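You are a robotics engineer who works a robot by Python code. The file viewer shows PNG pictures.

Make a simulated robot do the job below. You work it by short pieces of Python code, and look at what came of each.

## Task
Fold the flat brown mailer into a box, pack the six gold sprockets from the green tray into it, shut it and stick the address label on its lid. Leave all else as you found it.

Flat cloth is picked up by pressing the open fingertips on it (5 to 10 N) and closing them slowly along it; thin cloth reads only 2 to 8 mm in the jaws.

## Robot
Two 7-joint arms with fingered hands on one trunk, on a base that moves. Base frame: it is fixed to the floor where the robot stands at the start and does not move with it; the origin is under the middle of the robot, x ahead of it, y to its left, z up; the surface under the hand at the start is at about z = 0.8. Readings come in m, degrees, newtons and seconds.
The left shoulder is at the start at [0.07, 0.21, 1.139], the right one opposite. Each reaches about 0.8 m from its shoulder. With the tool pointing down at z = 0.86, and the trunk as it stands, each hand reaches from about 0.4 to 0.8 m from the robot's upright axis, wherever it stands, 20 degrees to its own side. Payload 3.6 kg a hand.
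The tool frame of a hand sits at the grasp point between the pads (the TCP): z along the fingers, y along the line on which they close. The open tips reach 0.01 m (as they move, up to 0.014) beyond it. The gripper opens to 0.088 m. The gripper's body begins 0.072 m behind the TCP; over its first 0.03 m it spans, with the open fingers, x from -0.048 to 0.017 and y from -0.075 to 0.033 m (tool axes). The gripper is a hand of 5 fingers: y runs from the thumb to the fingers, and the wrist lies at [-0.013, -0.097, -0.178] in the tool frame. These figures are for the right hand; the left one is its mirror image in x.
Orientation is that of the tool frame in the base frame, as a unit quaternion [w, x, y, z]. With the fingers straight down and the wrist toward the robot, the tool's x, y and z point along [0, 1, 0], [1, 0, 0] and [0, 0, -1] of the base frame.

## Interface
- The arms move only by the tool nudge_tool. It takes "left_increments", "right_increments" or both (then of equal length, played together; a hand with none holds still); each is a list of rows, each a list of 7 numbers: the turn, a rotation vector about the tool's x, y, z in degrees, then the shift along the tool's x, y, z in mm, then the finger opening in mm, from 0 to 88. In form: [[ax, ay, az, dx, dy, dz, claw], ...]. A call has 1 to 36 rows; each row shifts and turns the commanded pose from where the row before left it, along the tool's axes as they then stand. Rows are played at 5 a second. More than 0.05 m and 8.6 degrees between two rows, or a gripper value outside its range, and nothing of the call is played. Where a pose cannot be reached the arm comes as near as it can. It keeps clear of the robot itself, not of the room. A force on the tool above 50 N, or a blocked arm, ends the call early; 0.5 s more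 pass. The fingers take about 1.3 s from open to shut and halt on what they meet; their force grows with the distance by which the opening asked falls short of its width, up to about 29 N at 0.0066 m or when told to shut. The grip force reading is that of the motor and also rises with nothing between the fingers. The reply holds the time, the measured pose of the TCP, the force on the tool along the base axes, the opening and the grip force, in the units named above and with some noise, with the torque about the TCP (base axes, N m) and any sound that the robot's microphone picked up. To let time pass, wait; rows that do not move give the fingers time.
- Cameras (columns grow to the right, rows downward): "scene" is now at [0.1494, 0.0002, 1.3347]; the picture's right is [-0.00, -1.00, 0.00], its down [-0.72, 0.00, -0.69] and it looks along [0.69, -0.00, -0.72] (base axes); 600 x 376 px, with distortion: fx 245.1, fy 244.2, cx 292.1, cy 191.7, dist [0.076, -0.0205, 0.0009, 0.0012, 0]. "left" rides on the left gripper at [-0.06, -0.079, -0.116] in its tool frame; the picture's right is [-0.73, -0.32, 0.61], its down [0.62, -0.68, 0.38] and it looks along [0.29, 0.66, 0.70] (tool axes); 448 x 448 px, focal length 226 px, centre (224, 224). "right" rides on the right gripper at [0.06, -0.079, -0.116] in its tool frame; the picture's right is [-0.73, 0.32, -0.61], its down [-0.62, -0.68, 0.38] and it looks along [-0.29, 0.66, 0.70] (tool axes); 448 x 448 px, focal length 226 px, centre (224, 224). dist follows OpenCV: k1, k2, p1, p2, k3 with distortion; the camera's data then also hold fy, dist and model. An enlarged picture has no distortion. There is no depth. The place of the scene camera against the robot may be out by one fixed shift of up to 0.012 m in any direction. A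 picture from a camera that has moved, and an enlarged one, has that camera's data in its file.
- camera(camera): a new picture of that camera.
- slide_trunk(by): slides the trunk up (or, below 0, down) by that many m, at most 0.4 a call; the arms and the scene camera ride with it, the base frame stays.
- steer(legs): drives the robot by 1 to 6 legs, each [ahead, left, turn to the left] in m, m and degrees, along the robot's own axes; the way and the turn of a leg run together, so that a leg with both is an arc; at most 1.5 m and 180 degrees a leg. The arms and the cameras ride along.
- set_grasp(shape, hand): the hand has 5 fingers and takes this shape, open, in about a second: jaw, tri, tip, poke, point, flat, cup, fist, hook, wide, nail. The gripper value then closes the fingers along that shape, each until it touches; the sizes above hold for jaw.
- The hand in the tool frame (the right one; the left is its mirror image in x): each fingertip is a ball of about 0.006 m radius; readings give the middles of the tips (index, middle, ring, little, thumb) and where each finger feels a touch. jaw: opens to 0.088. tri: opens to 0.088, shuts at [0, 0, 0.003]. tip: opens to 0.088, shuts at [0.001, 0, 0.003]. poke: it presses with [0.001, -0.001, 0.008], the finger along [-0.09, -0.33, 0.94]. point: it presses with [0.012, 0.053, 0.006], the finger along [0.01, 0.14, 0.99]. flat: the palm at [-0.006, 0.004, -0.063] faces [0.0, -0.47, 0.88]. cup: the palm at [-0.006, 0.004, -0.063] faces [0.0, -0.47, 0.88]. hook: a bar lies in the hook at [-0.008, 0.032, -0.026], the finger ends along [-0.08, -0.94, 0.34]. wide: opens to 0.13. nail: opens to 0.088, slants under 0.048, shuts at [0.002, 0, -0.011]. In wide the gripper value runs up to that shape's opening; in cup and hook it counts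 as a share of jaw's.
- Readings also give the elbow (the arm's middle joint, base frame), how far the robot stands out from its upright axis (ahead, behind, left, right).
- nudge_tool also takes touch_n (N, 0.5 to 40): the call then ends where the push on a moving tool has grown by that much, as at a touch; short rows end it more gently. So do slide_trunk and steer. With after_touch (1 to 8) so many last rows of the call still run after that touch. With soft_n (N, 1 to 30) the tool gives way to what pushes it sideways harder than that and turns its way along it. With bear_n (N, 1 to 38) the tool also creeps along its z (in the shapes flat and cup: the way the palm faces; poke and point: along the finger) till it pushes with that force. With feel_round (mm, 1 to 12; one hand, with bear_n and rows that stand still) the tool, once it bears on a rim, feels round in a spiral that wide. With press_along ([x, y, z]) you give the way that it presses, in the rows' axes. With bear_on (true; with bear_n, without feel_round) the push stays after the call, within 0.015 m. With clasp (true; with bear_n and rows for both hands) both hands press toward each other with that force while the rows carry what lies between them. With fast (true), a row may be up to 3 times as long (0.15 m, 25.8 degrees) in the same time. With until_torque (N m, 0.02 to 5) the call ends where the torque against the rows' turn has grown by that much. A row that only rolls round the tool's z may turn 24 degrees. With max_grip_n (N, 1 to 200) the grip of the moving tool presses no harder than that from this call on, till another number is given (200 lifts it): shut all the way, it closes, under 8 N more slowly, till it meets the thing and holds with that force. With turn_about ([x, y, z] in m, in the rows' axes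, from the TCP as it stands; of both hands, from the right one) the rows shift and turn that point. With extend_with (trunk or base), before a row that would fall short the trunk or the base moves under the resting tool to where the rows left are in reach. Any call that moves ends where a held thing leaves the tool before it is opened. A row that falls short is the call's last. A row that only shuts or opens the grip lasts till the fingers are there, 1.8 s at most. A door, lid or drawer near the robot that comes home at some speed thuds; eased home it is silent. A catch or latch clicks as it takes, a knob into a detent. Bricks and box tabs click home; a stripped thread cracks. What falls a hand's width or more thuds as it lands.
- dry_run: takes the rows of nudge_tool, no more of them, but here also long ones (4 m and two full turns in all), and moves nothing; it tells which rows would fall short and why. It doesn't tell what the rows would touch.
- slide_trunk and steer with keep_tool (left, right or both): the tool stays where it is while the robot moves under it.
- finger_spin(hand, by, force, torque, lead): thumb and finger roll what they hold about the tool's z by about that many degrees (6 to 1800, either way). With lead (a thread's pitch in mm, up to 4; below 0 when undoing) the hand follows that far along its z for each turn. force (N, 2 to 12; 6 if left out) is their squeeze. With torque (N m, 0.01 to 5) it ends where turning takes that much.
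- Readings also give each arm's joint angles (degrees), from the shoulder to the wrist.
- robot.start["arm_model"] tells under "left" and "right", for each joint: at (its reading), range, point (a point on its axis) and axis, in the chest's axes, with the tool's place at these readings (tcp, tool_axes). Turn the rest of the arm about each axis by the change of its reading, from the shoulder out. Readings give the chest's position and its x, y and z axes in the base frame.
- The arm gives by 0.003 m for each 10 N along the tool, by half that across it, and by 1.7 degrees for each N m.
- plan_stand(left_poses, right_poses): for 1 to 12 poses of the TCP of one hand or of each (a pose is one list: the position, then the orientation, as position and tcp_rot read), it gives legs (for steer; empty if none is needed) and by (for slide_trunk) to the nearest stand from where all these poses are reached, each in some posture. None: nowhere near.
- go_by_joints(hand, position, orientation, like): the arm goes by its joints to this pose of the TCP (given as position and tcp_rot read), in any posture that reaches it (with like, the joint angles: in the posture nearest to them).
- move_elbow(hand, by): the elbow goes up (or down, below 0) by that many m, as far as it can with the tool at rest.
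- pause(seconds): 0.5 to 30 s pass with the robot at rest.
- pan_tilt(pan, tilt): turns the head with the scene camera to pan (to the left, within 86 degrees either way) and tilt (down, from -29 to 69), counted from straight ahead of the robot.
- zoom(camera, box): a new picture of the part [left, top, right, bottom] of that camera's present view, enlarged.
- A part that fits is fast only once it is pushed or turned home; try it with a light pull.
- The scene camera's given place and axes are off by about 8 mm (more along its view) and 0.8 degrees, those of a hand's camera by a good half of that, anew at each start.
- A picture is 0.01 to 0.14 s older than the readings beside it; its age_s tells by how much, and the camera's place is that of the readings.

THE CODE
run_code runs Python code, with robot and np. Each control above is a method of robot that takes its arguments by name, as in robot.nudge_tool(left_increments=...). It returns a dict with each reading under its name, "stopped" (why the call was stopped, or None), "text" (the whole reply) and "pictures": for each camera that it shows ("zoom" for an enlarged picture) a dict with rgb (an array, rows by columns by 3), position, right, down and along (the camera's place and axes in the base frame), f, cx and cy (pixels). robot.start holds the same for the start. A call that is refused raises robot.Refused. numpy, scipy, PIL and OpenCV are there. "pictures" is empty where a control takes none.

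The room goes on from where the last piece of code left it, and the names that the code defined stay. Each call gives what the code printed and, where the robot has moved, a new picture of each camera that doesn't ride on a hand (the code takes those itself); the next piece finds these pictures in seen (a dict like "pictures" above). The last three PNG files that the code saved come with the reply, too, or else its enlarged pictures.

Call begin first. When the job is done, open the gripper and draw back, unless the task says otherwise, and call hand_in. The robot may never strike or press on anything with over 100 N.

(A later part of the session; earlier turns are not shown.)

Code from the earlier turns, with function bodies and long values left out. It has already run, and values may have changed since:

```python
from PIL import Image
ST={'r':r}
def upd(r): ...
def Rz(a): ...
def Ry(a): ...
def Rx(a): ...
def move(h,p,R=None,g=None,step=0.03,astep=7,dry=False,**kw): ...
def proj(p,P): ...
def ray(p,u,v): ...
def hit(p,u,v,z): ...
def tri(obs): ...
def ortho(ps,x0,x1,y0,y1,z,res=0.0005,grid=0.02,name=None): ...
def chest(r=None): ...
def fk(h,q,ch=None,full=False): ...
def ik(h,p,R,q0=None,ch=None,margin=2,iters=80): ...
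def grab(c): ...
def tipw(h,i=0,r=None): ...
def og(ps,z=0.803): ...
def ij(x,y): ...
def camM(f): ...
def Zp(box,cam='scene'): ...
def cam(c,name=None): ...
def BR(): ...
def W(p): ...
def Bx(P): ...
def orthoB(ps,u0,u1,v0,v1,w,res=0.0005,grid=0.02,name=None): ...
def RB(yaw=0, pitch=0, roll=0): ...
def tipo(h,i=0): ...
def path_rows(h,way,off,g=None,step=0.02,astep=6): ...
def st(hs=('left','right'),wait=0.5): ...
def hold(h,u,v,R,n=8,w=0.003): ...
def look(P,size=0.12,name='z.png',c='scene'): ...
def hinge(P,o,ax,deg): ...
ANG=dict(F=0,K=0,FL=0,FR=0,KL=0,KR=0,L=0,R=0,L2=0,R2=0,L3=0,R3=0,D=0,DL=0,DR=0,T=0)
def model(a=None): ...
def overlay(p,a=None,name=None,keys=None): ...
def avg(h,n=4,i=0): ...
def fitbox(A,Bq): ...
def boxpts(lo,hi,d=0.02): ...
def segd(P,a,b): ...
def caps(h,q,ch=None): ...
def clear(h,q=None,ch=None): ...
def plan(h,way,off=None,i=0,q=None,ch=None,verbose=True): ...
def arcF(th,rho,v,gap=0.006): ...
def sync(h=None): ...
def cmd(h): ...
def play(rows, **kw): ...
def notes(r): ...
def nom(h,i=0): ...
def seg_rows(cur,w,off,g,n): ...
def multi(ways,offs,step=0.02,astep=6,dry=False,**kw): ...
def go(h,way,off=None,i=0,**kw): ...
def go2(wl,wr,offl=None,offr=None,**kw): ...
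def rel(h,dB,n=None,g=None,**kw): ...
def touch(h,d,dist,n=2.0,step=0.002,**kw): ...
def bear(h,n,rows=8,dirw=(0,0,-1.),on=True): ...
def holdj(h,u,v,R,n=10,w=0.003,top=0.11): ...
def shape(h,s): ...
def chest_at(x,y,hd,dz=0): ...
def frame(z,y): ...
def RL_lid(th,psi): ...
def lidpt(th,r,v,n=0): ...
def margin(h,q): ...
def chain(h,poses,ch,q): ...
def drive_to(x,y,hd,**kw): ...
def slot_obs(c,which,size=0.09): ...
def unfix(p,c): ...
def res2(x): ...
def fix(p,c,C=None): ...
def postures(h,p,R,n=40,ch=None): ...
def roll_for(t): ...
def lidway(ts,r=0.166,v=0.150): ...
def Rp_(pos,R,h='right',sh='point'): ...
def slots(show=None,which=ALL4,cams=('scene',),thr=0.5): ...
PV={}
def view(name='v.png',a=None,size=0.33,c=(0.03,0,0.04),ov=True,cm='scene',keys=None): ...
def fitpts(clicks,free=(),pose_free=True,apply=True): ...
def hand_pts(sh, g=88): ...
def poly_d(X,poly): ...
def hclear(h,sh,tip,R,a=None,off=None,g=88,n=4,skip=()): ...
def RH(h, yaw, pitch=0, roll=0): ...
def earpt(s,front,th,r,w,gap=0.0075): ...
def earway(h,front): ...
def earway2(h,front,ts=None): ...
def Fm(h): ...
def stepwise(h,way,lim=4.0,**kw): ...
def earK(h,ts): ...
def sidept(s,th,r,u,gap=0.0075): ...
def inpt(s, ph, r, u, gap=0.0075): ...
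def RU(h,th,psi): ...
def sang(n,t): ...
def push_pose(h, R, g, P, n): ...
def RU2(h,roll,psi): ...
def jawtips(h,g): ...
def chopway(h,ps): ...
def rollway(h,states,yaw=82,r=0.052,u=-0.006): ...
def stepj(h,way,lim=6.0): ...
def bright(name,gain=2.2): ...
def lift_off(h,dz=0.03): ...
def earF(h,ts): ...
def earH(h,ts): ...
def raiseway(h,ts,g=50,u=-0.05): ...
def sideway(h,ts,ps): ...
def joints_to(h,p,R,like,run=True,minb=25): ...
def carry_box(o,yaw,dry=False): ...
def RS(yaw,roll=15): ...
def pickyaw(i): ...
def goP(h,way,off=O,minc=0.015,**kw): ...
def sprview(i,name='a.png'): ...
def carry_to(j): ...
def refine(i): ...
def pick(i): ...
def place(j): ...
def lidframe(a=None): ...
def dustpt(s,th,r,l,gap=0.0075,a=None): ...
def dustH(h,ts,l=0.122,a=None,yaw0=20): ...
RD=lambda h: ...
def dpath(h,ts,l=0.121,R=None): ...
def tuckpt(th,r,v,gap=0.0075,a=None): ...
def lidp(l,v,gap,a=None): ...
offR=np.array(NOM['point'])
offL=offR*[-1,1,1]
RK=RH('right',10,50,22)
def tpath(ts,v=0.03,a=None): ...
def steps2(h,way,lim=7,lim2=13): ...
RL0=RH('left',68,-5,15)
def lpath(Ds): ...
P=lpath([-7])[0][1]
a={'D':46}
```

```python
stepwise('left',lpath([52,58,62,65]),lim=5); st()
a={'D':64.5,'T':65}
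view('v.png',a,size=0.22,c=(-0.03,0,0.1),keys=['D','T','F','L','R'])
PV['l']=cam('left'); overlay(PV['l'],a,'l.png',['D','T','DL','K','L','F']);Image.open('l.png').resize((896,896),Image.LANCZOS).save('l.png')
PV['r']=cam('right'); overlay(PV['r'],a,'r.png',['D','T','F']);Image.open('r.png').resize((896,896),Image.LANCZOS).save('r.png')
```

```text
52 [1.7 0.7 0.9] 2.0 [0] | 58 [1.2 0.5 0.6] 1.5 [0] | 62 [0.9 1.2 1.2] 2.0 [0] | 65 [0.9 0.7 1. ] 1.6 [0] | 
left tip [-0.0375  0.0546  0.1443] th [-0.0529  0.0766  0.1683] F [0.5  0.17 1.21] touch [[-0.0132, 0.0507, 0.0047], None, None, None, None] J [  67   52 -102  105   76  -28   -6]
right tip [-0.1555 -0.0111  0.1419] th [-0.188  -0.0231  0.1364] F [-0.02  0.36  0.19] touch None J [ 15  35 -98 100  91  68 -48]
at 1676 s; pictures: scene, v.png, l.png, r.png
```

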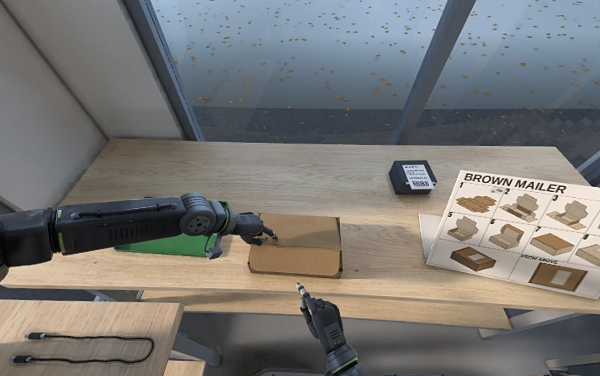

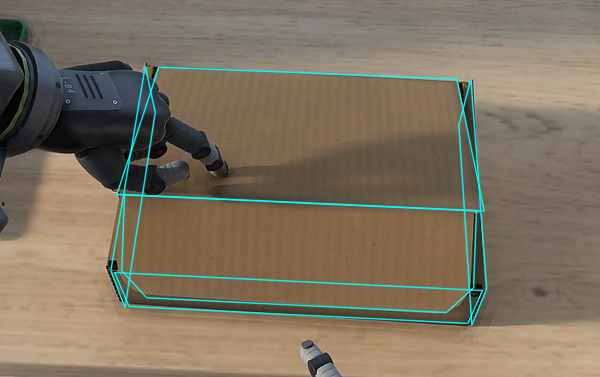

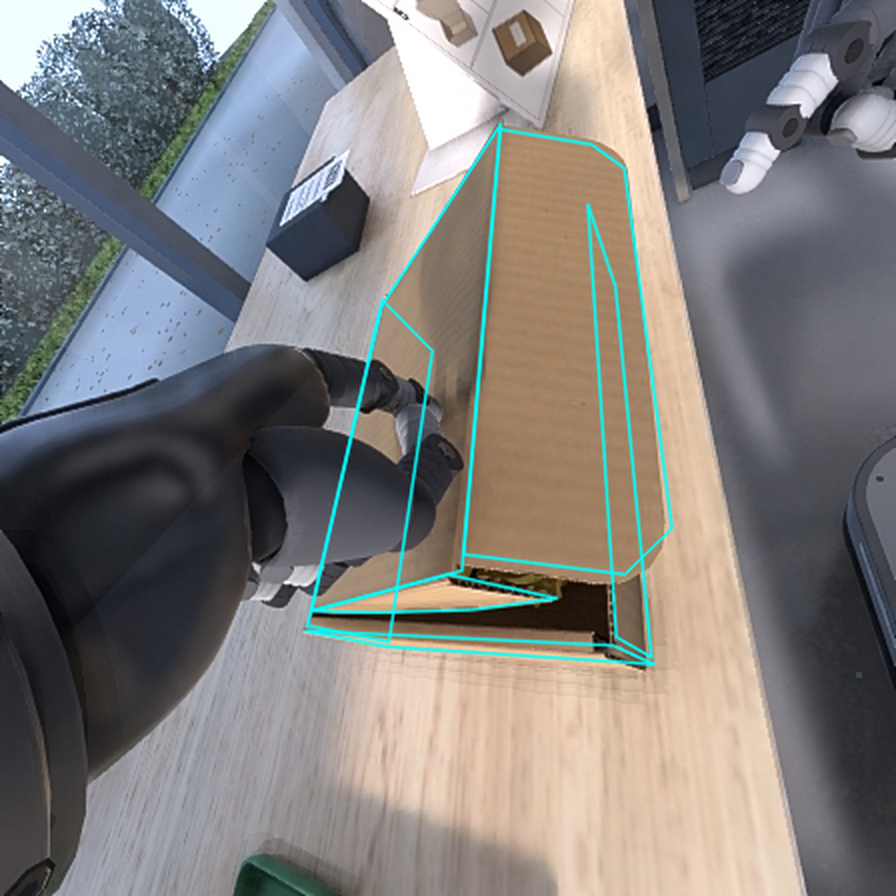

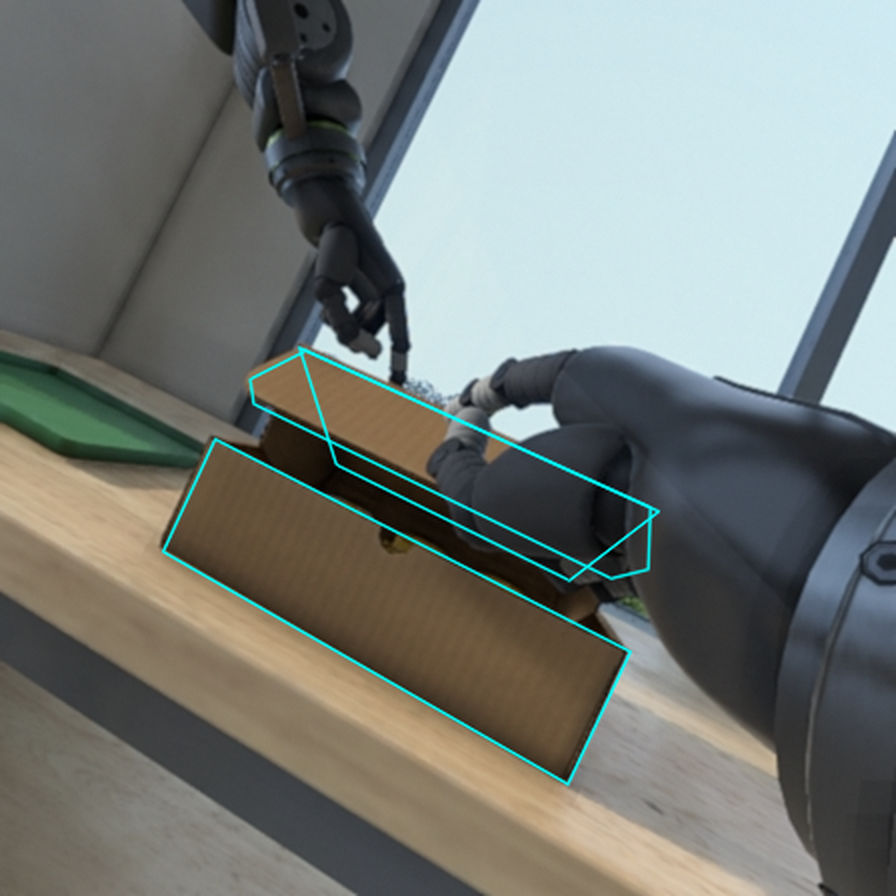

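```python
a={'D':64.5}
def kpath(ts,a,r=0.047): return [(t,tuckpt(t,r,0.0,a=a),RK) for t in ts]
go('right',[(kpath([54],a)[0][1],RK)],step=0.006,touch_n=2.0); st(['right'])
steps2('right',kpath([66,76,86,94,100,105],a),lim=7)
st()
a={'D':64.5,'T':102}
view('v.png',a,size=0.18,c=(-0.06,0,0.1),keys=['D','T','F'])
PV['l']=cam('left'); overlay(PV['l'],a,'l.png',['D','T','F']);Image.open('l.png').resize((896,896),Image.LANCZOS).save('l.png')
PV['r']=cam('right'); overlay(PV['r'],a,'r.png',['D','T','F']);Image.open('r.png').resize((896,896),Image.LANCZOS).save('r.png')
```

```text
right tip [-0.1064 -0.0018  0.1355] th [-0.139  -0.0138  0.13  ] F [-0.33 -0.09 -0.24] touch None J [ 19  32 -95  95  94  63 -45]
66 [ 0.1  0.2 -0.3] [] other [0.  0.9 0.9] [-0.0379  0.0527  0.1452]
76 [-0.7  0.   1.3] [0] other [-0.2 -0.3 -0.1] [-0.038   0.0546  0.1442]
86 [-2.4 -0.8  1.3] [0] other [ 0.1 -0.1 -0.1] [-0.0378  0.0544  0.1457]
94 [-3.2 -1.5  1.5] [0] other [-0.1  0.1 -0.2] [-0.0379  0.0544  0.1457]
100 [-4.  -1.   1.4] [0] other [-0.  -0.3 -0.3] [-0.0382  0.0547  0.1453]
105 [-4.  -0.2  1.9] [0] other [ 0.  -0.4  0.3] [-0.0383  0.0548  0.1454]
left tip [-0.0383  0.0548  0.1453] th [-0.0533  0.0769  0.169 ] F [ 0.03 -0.08  0.  ] touch None J [  67   51 -102  104   76  -28   -6]
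right tip [-0.0816 -0.0007  0.1069] th [-0.1131 -0.0129  0.101 ] F [-3.78 -0.08  1.72] touch [[0.0095, 0.0584, 0.0035], None, None, None, None] J [ 21  28 -96  83  92  62 -37]
at 1688 s; pictures: scene, v.png, l.png, r.png
```

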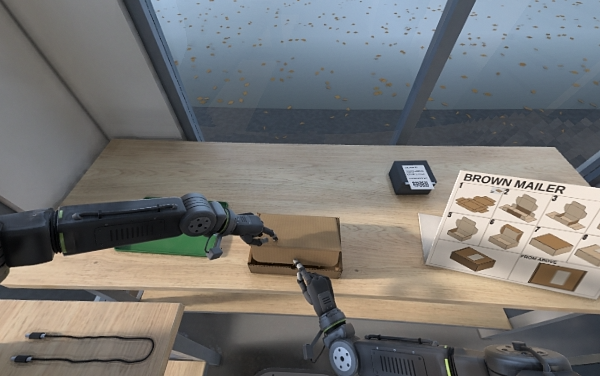

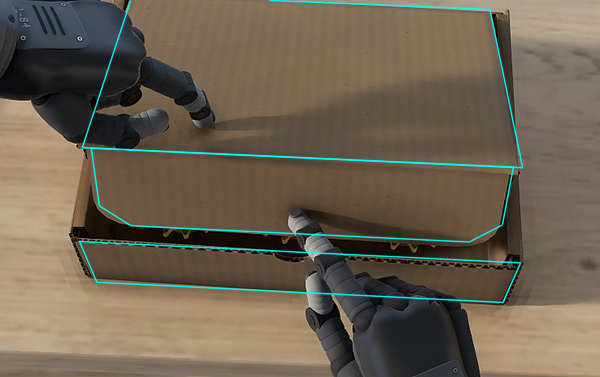

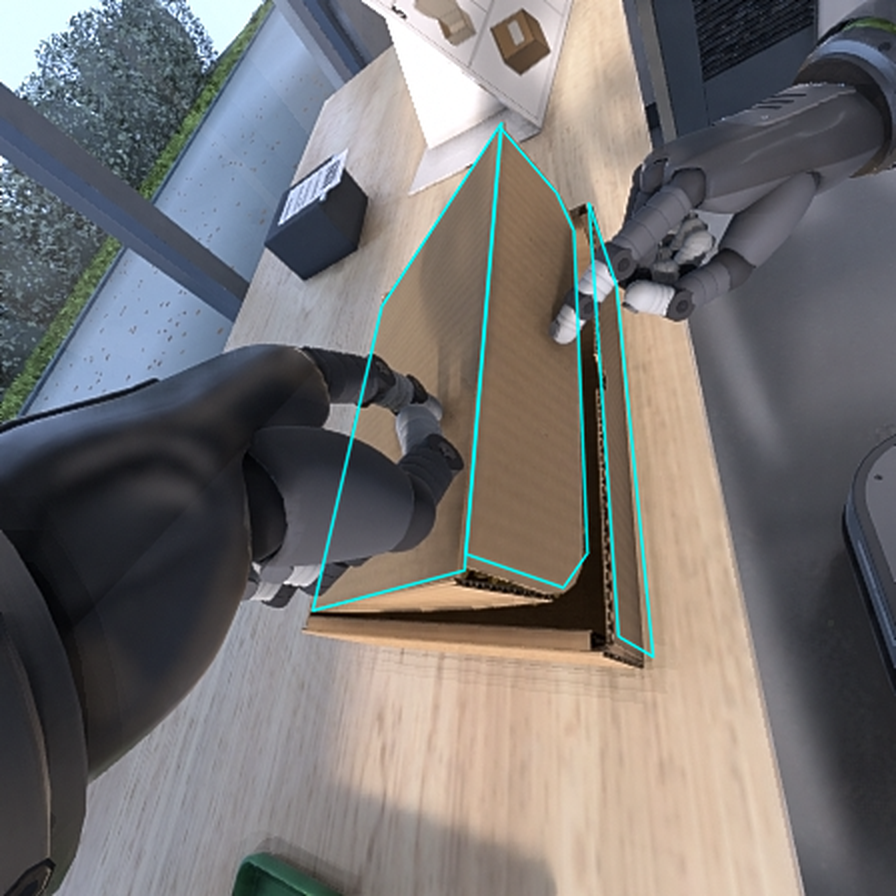

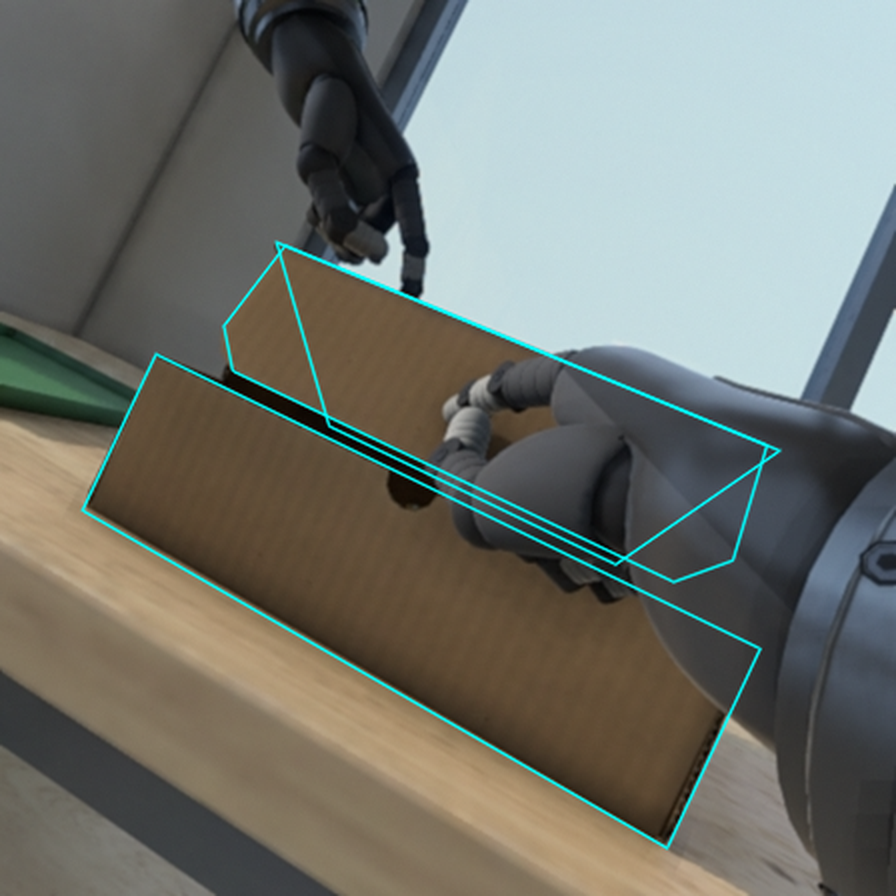

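```python
RLc=lpath([65])[0][2]
for D,T in ((66.5,106.5),(68.5,106.5),(70.5,106),(72.5,105)):
    a={'D':D}
    go2([(lidp(0.142,0.055,0.0075,{'D':D+0.5}),RLc)],[(tuckpt(T,0.046,0,a=a),RK)],step=0.003)
    upd(robot.pause(seconds=0.5)); fl,fr=Fm('left'),Fm('right')
    print(D,np.round(fl,1),np.round(fr,1),np.round(Bx(tipw('left')),4),np.round(Bx(tipw('right')),4))
    if np.linalg.norm(fl)>4 or np.linalg.norm(fr)>7: print('LIMIT'); break
a={'D':D,'T':102}
view('v.png',a,size=0.18,c=(-0.06,0,0.1),ov=False)
PV['l']=cam('left','l.png');Image.open('l.png').resize((896,896),Image.LANCZOS).save('l.png')
PV['r']=cam('right'); overlay(PV['r'],a,'r.png',['D','T','F']);Image.open('r.png').resize((896,896),Image.LANCZOS).save('r.png')
```

```text
66.5 [ 0.  -0.2 -0.2] [-3.3  1.   1.1] [-0.0411  0.0553  0.1411] [-0.0814 -0.0006  0.1   ]
68.5 [ 0.1 -0.   0.1] [-3.9  0.   1.4] [-0.0428  0.0553  0.1354] [-0.0798 -0.0023  0.0946]
70.5 [ 0.2  0.1 -0.1] [-3.4  0.5  1.8] [-0.0447  0.0556  0.1307] [-0.0792 -0.0011  0.0888]
72.5 [ 0.3  0.3 -0. ] [-3.1 -1.   1.1] [-0.0462  0.0547  0.1262] [-0.083   0.0001  0.085 ]
at 1694 s; pictures: scene, v.png, l.png, r.png
```

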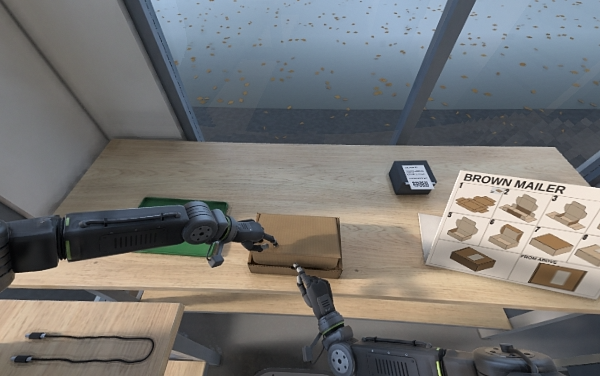

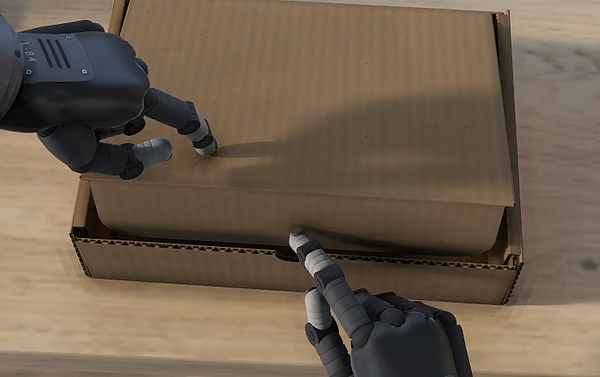

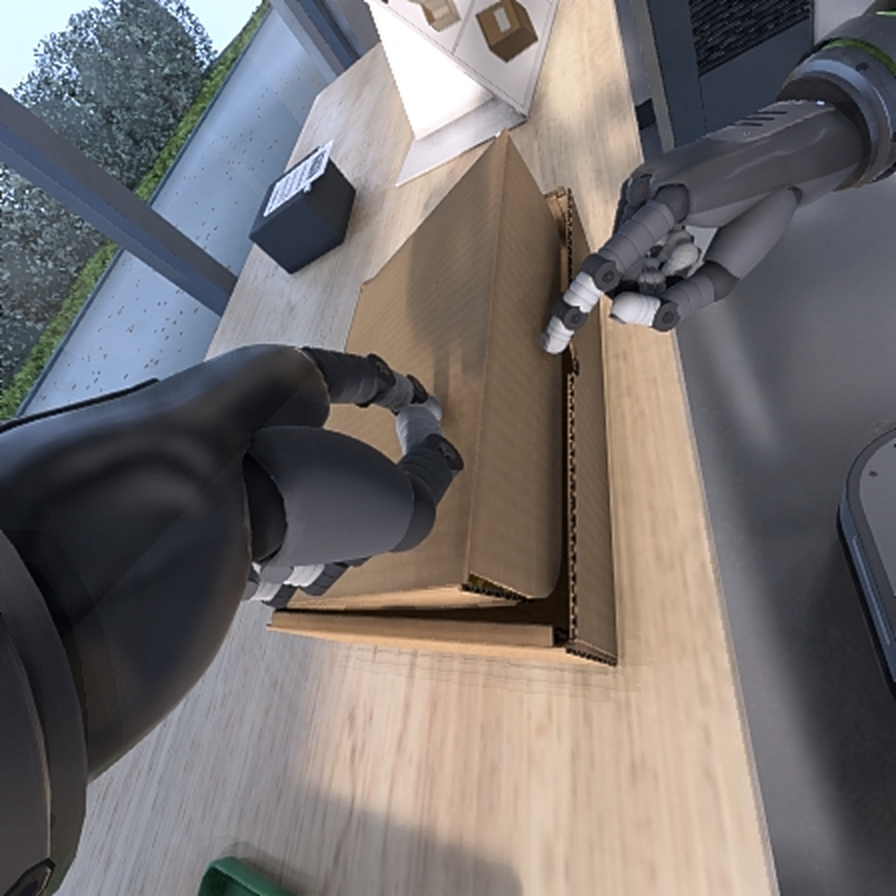

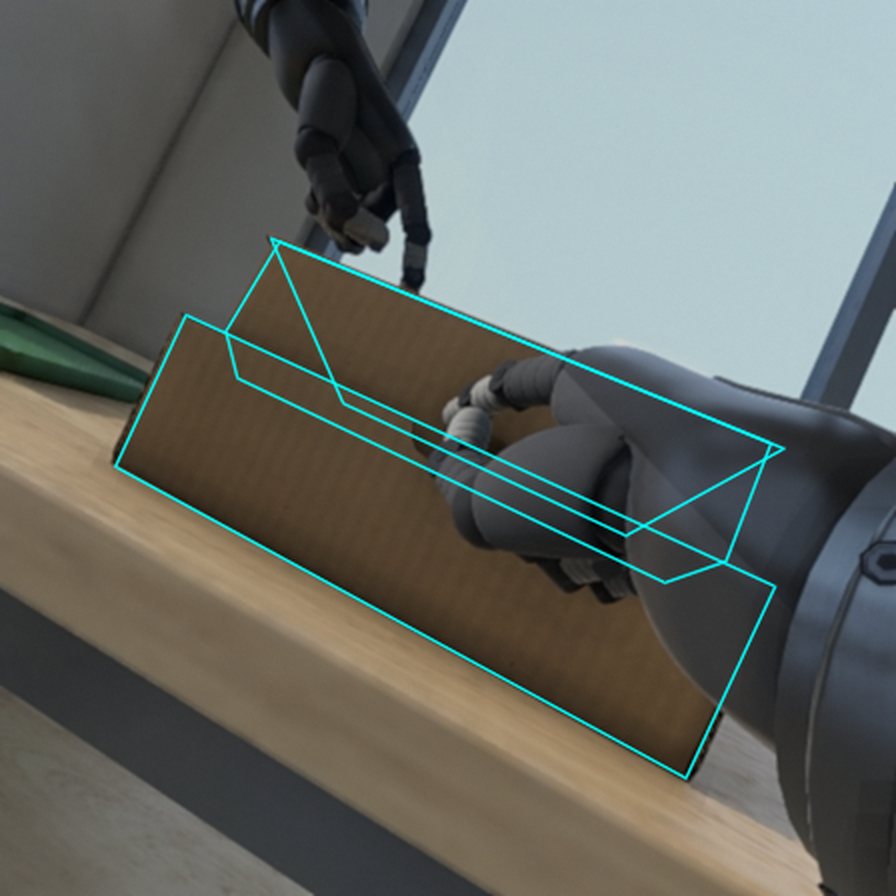

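```python
rel('right',[-0.012,0,0.003],4); st()
rel('right',[-0.04,0,0.02],4)
way=[(D,lidp(0.144,v,0.0075,{'D':D}),RLc) for D,v in ((75,0.05),(78,0.045),(81,0.04),(84,0.035),(86,0.033),(88,0.032))]
stepwise('left',way,lim=7); st(['left'])
view('v.png',None,size=0.2,c=(-0.02,0,0.07),ov=False)
PV['l']=cam('left','l.png');Image.open('l.png').resize((896,896),Image.LANCZOS).save('l.png')
PV['r']=cam('right','r.png');Image.open('r.png').resize((896,896),Image.LANCZOS).save('r.png')
```

```text
left tip [-0.0458  0.0548  0.1262] th [-0.0607  0.077   0.1498] F [ 0.3  -0.2   0.37] touch None J [  64   51 -103  104   73  -26   -5]
right tip [-0.0935 -0.0014  0.0877] th [-0.1259 -0.0133  0.0822] F [ 0.19 -0.01 -0.18] touch None J [ 19  26 -96  79  90  63 -34]
75 [1.3 1.2 2.1] 2.8 [0] | 78 [0.7 0.5 1.5] 1.8 [0] | 81 [0.6 0.6 1.3] 1.5 [0] | 84 [0.8 0.6 0.6] 1.1 [0] | 86 [0.2 0.4 1.8] 1.9 [0] | 88 [-0.   0.5  1. ] 1.1 [0] | 
left tip [-0.0567  0.0304  0.0927] th [-0.071   0.0533  0.1156] F [0.3  0.67 1.24] touch [[-0.0129, 0.0528, 0.006], None, None, None, None] J [  58   46 -102  100   64  -24    1]
at 1705 s; pictures: scene, v.png, l.png, r.png
```

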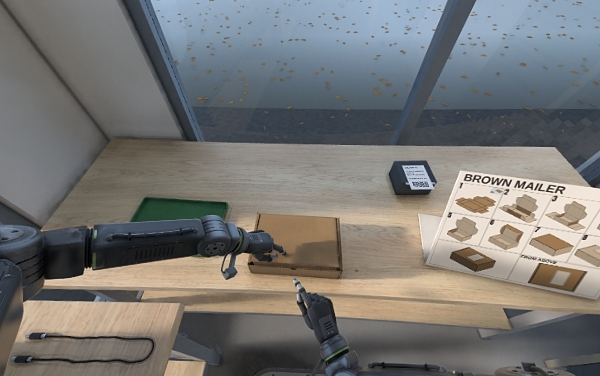

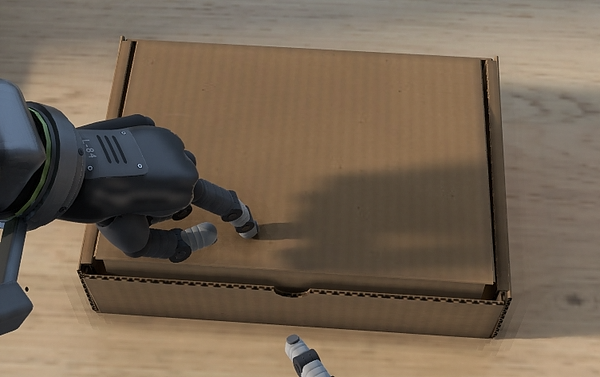

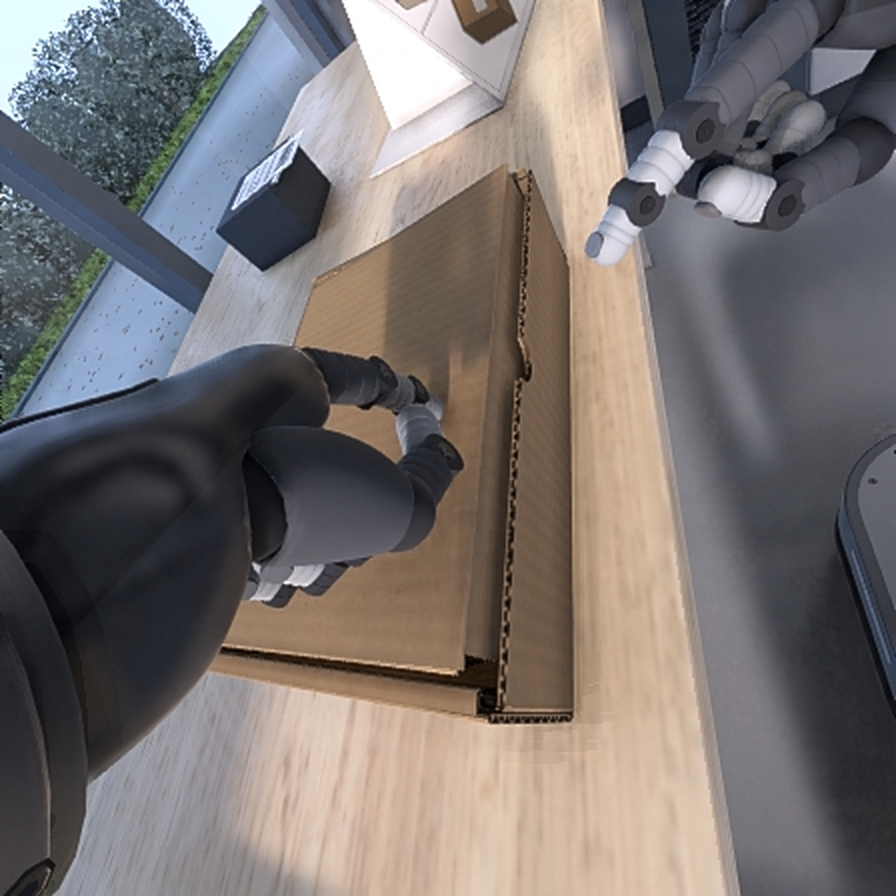

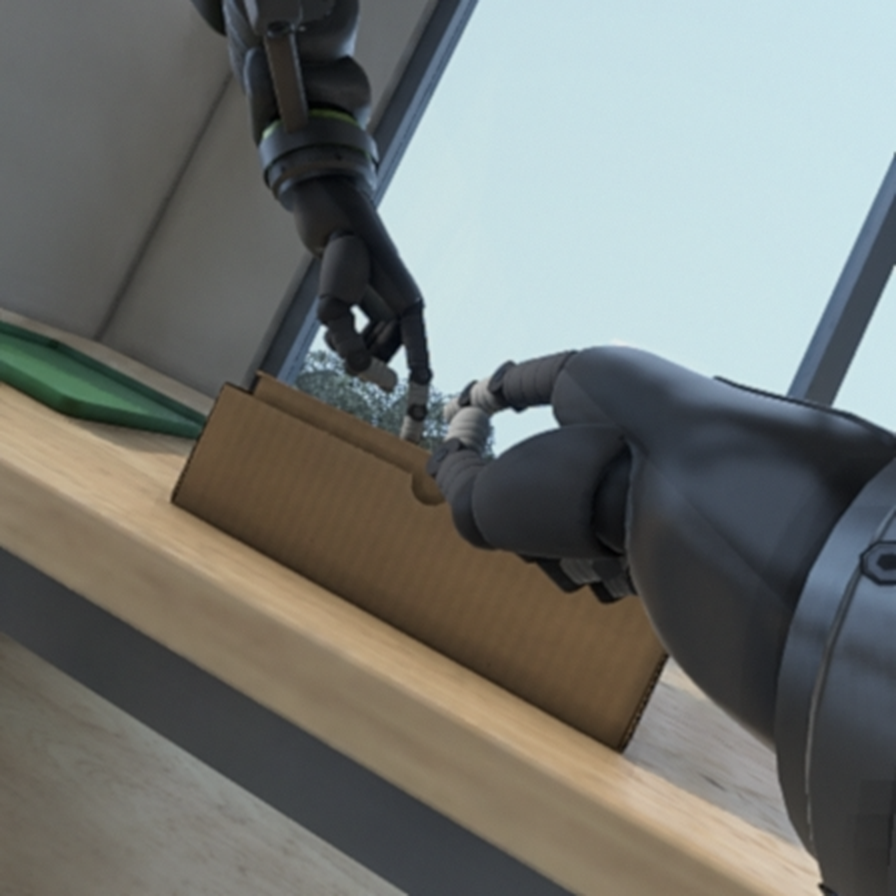

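```python
for k in range(9):
    r=rel('left',[0,0,-0.002],1); upd(robot.pause(seconds=0.5)); notes(ST['r']); f=Fm('left'); print(np.round(Bx(tipw('left')),4),np.round(f,1))
    if f[2]>5: break
upd(robot.pause(seconds=3))
view('a.png',None,size=0.2,c=(-0.02,0,0.07),ov=False)
for k in range(5):
    r=rel('left',[0,0,0.003],1); upd(robot.pause(seconds=0.5)); f=Fm('left'); print('up',np.round(Bx(tipw('left')),4),np.round(f,1),ST['r'].get('left_touch'))
rel('left',[0,0,0.03],3); upd(robot.pause(seconds=2))
PV['l']=cam('left','l.png');Image.open('l.png').resize((896,896),Image.LANCZOS).save('l.png')
PV['r']=cam('right','r.png');Image.open('r.png').resize((896,896),Image.LANCZOS).save('r.png')
```

```text
[-0.0566  0.0323  0.0906] [ 0.2 -0.   1.4]
[-0.0585  0.0321  0.0856] [0.1 0.3 1.2]
[-0.058   0.0309  0.086 ] [ 0.4 -0.5  1. ]
[-0.0575  0.0302  0.0838] [ 0.1 -0.2  1. ]
[-0.058   0.0321  0.0807] [ 0.2 -0.1  0.4]
[-0.0564  0.0331  0.0804] [-0.3 -0.2  1.4]
[-0.0569  0.0318  0.077 ] [-0.   0.1  0.8]
[-0.0571  0.0317  0.0777] [-0.1  1.   3.6]
[-0.0562  0.0329  0.0762] [-0.7  1.2  6. ]
up [-0.0568  0.0325  0.0765] [-0.  -0.7  2.4] [[-0.01, 0.0546, 0.0053], None, None, None, None]
up [-0.0547  0.0312  0.0784] [-0.  -0.3  0.2] None
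up [-0.055   0.0316  0.081 ] [ 0.4  0.2 -0.2] None
up [-0.0554  0.0316  0.0853] [ 0.2 -0.1  0. ] None
up [-0.0555  0.0317  0.0901] [-0.2  0.2  0.2] None
at 1728 s; pictures: scene, a.png, l.png, r.png
```

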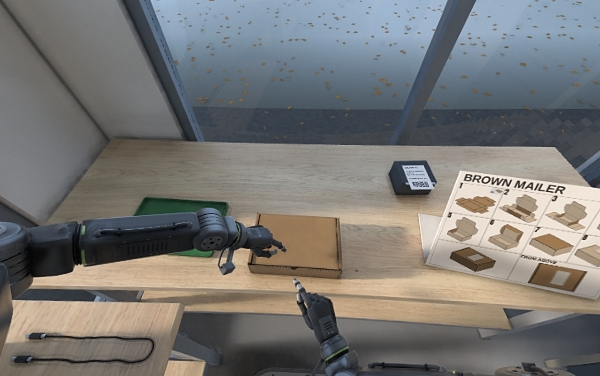

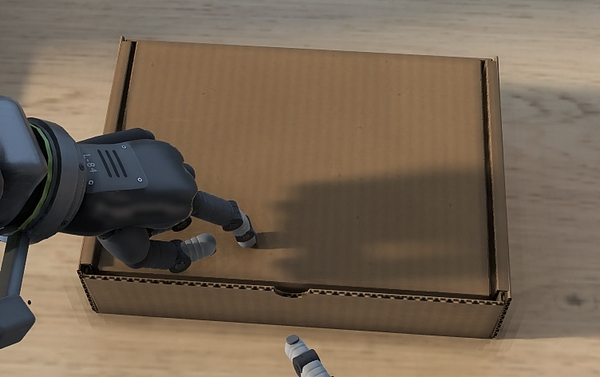

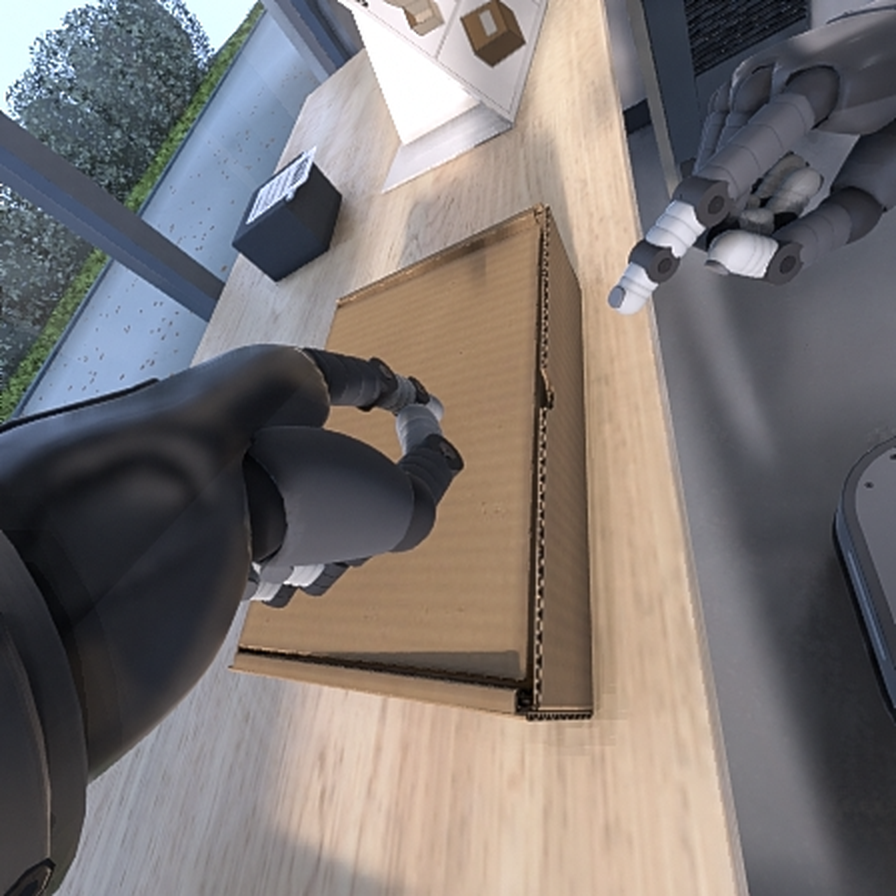

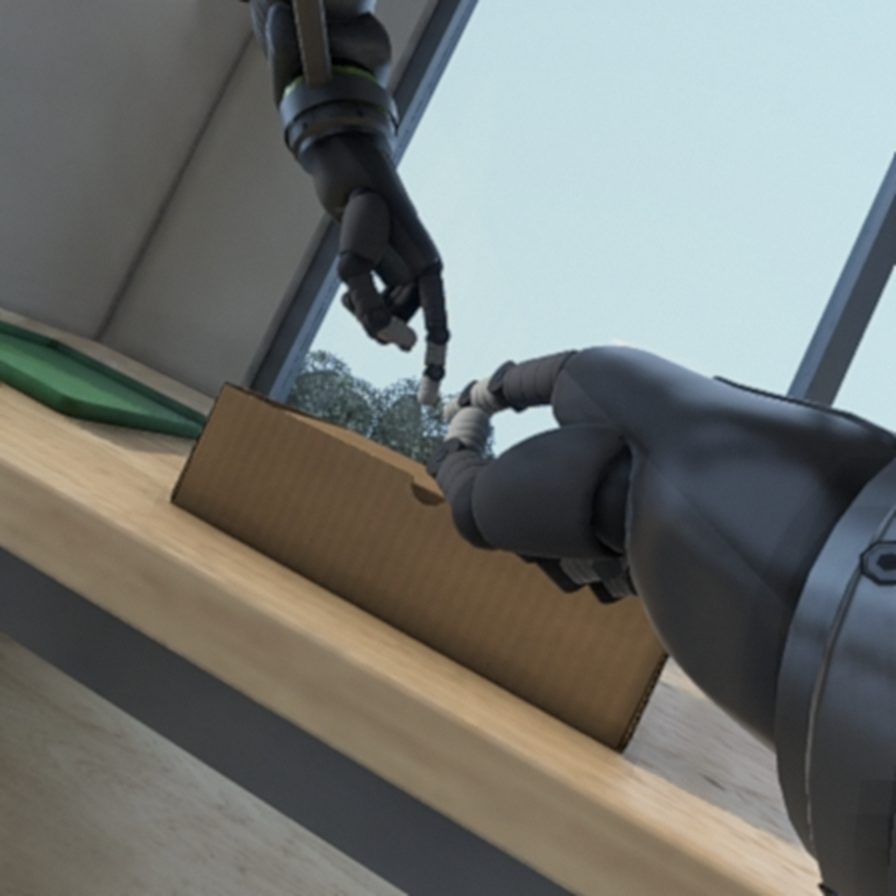

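```python
ANG['D']=92.5; ANG['T']=88
goP('left',[(W([-0.05,0.12,0.2]),RH('left',50,0,5)),(W([-0.05,0.2,0.28]),RH('left',45,5,10))],off=offL)
goP('right',[(W([-0.12,-0.03,0.19]),RK)],off=offR)
upd(robot.pan_tilt(pan=-45,tilt=42))
f=cam('scene','s.png')
look(np.array([0.71,-0.16,0.86]),0.12,'a.png')
look(np.array([0.40,-0.40,0.87]),0.2,'b.png')
```

```text
at 1735 s; pictures: scene, s.png, a.png, b.png
```

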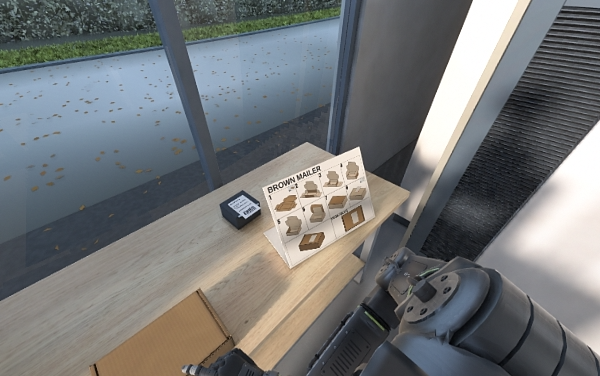

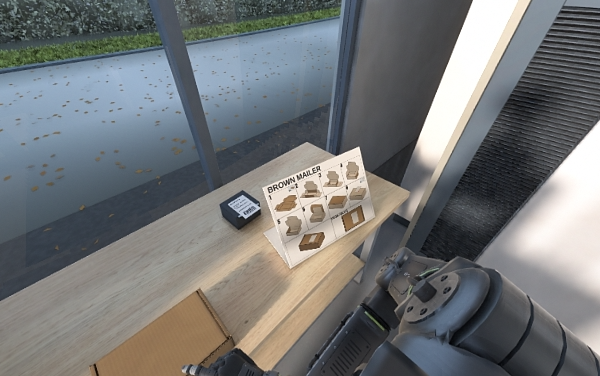

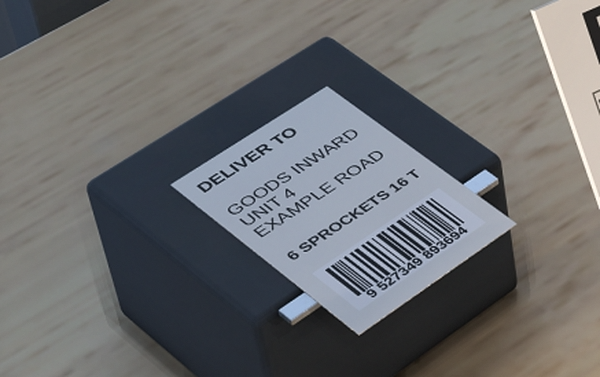

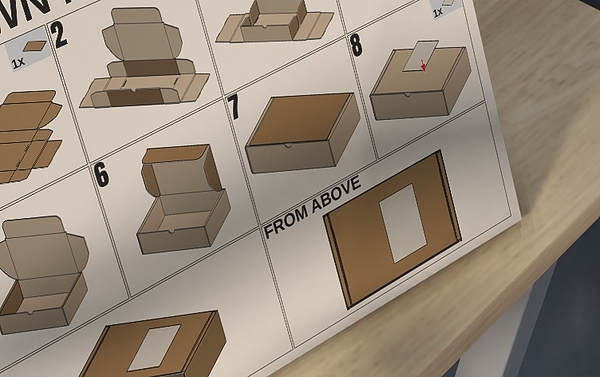

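```python
p=Zp([330,198,376,236],'scene'); Image.fromarray(p['rgb']).resize((p['rgb'].shape[1]*2,p['rgb'].shape[0]*2),Image.LANCZOS).save('a.png'); print(p['rgb'].shape)
p=Zp([340,172,376,208],'scene'); Image.fromarray(p['rgb']).resize((p['rgb'].shape[1]*2,p['rgb'].shape[0]*2),Image.LANCZOS).save('b.png'); print(p['rgb'].shape)
PV['d1']=look(np.array([0.70,-0.16,0.86]),0.12,'c.png')
```

```text
(377, 600, 3)
(377, 600, 3)
at 1735 s; pictures: a.png, b.png, c.png
```

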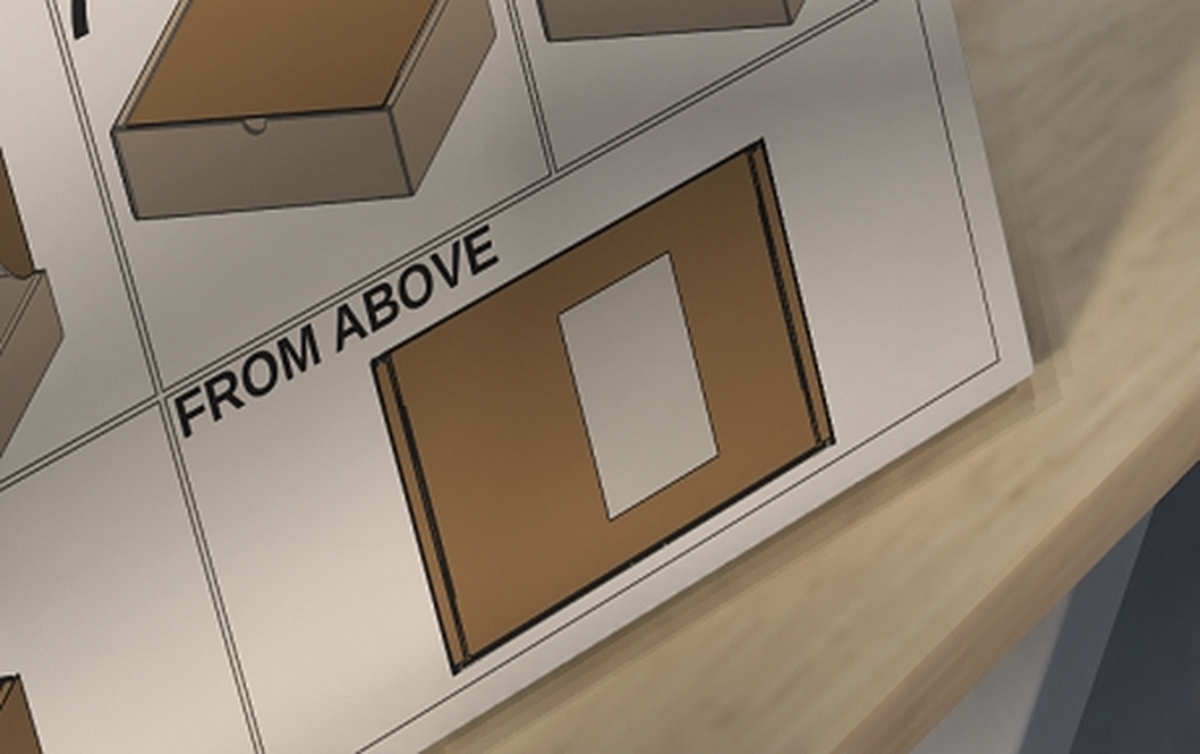

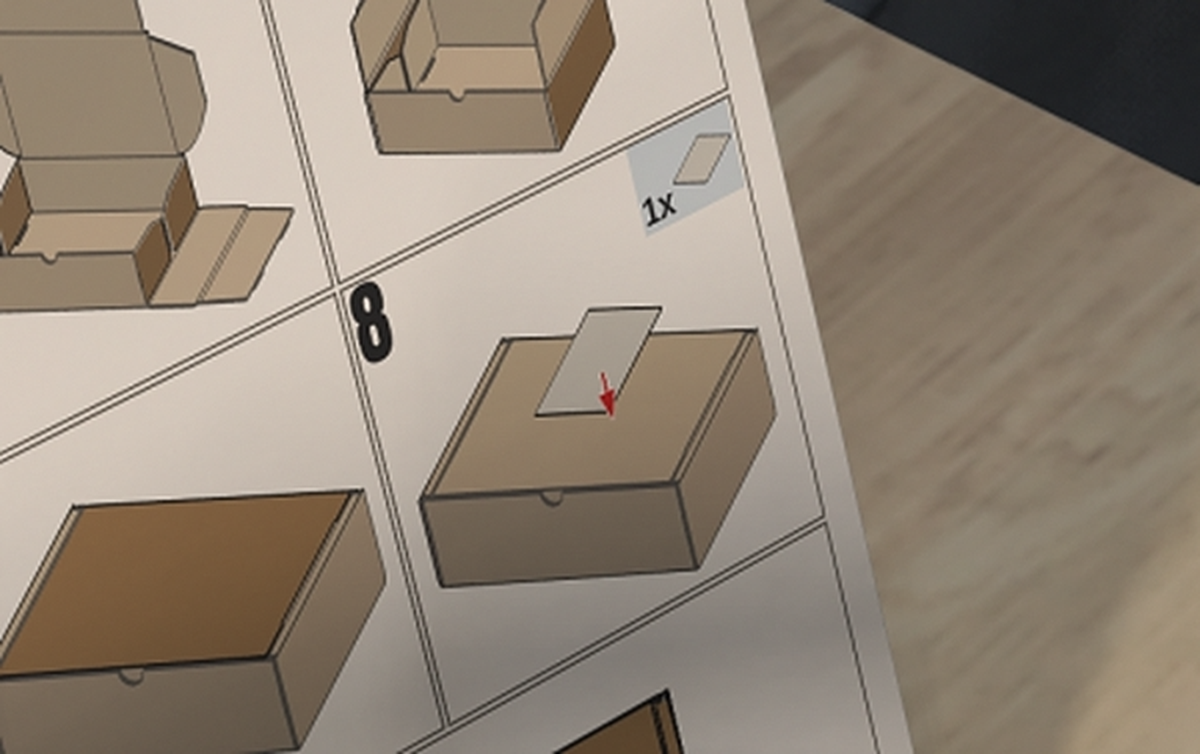

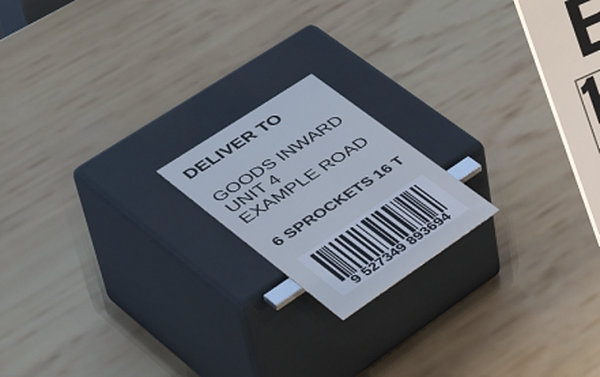

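```python
import cv2
src=np.float32([(372,362),(762,138),(834,442),(455,675)]); dst=np.float32([(0.0865,0.133),(0.0865,-0.133),(-0.0865,-0.133),(-0.0865,0.133)])
Hh=cv2.getPerspectiveTransform(src,dst)
Lc=cv2.perspectiveTransform(np.float32([[(558,316),(668,252),(719,454),(609,521)]]),Hh)[0]; print(Lc,Lc.mean(0))
Image.fromarray(PV['d1']['rgb']).resize((1200,754),Image.LANCZOS).save('a.png')
PV['d2']=look(np.array([0.70,-0.16,0.86]),0.11,None,'left'); print(PV['d2']['rgb'].shape,PV['d2']['position'])
Image.fromarray(PV['d2']['rgb']).resize((896,896),Image.LANCZOS).save('b.png')
```

```text
[[ 0.0572  0.0182]
 [ 0.0573 -0.0577]
 [-0.0572 -0.0587]
 [-0.0573  0.0186]] [ 0.     -0.0199]
(448, 448, 3) [0.254  0.548  1.1913]
at 1735 s; pictures: a.png, b.png
```

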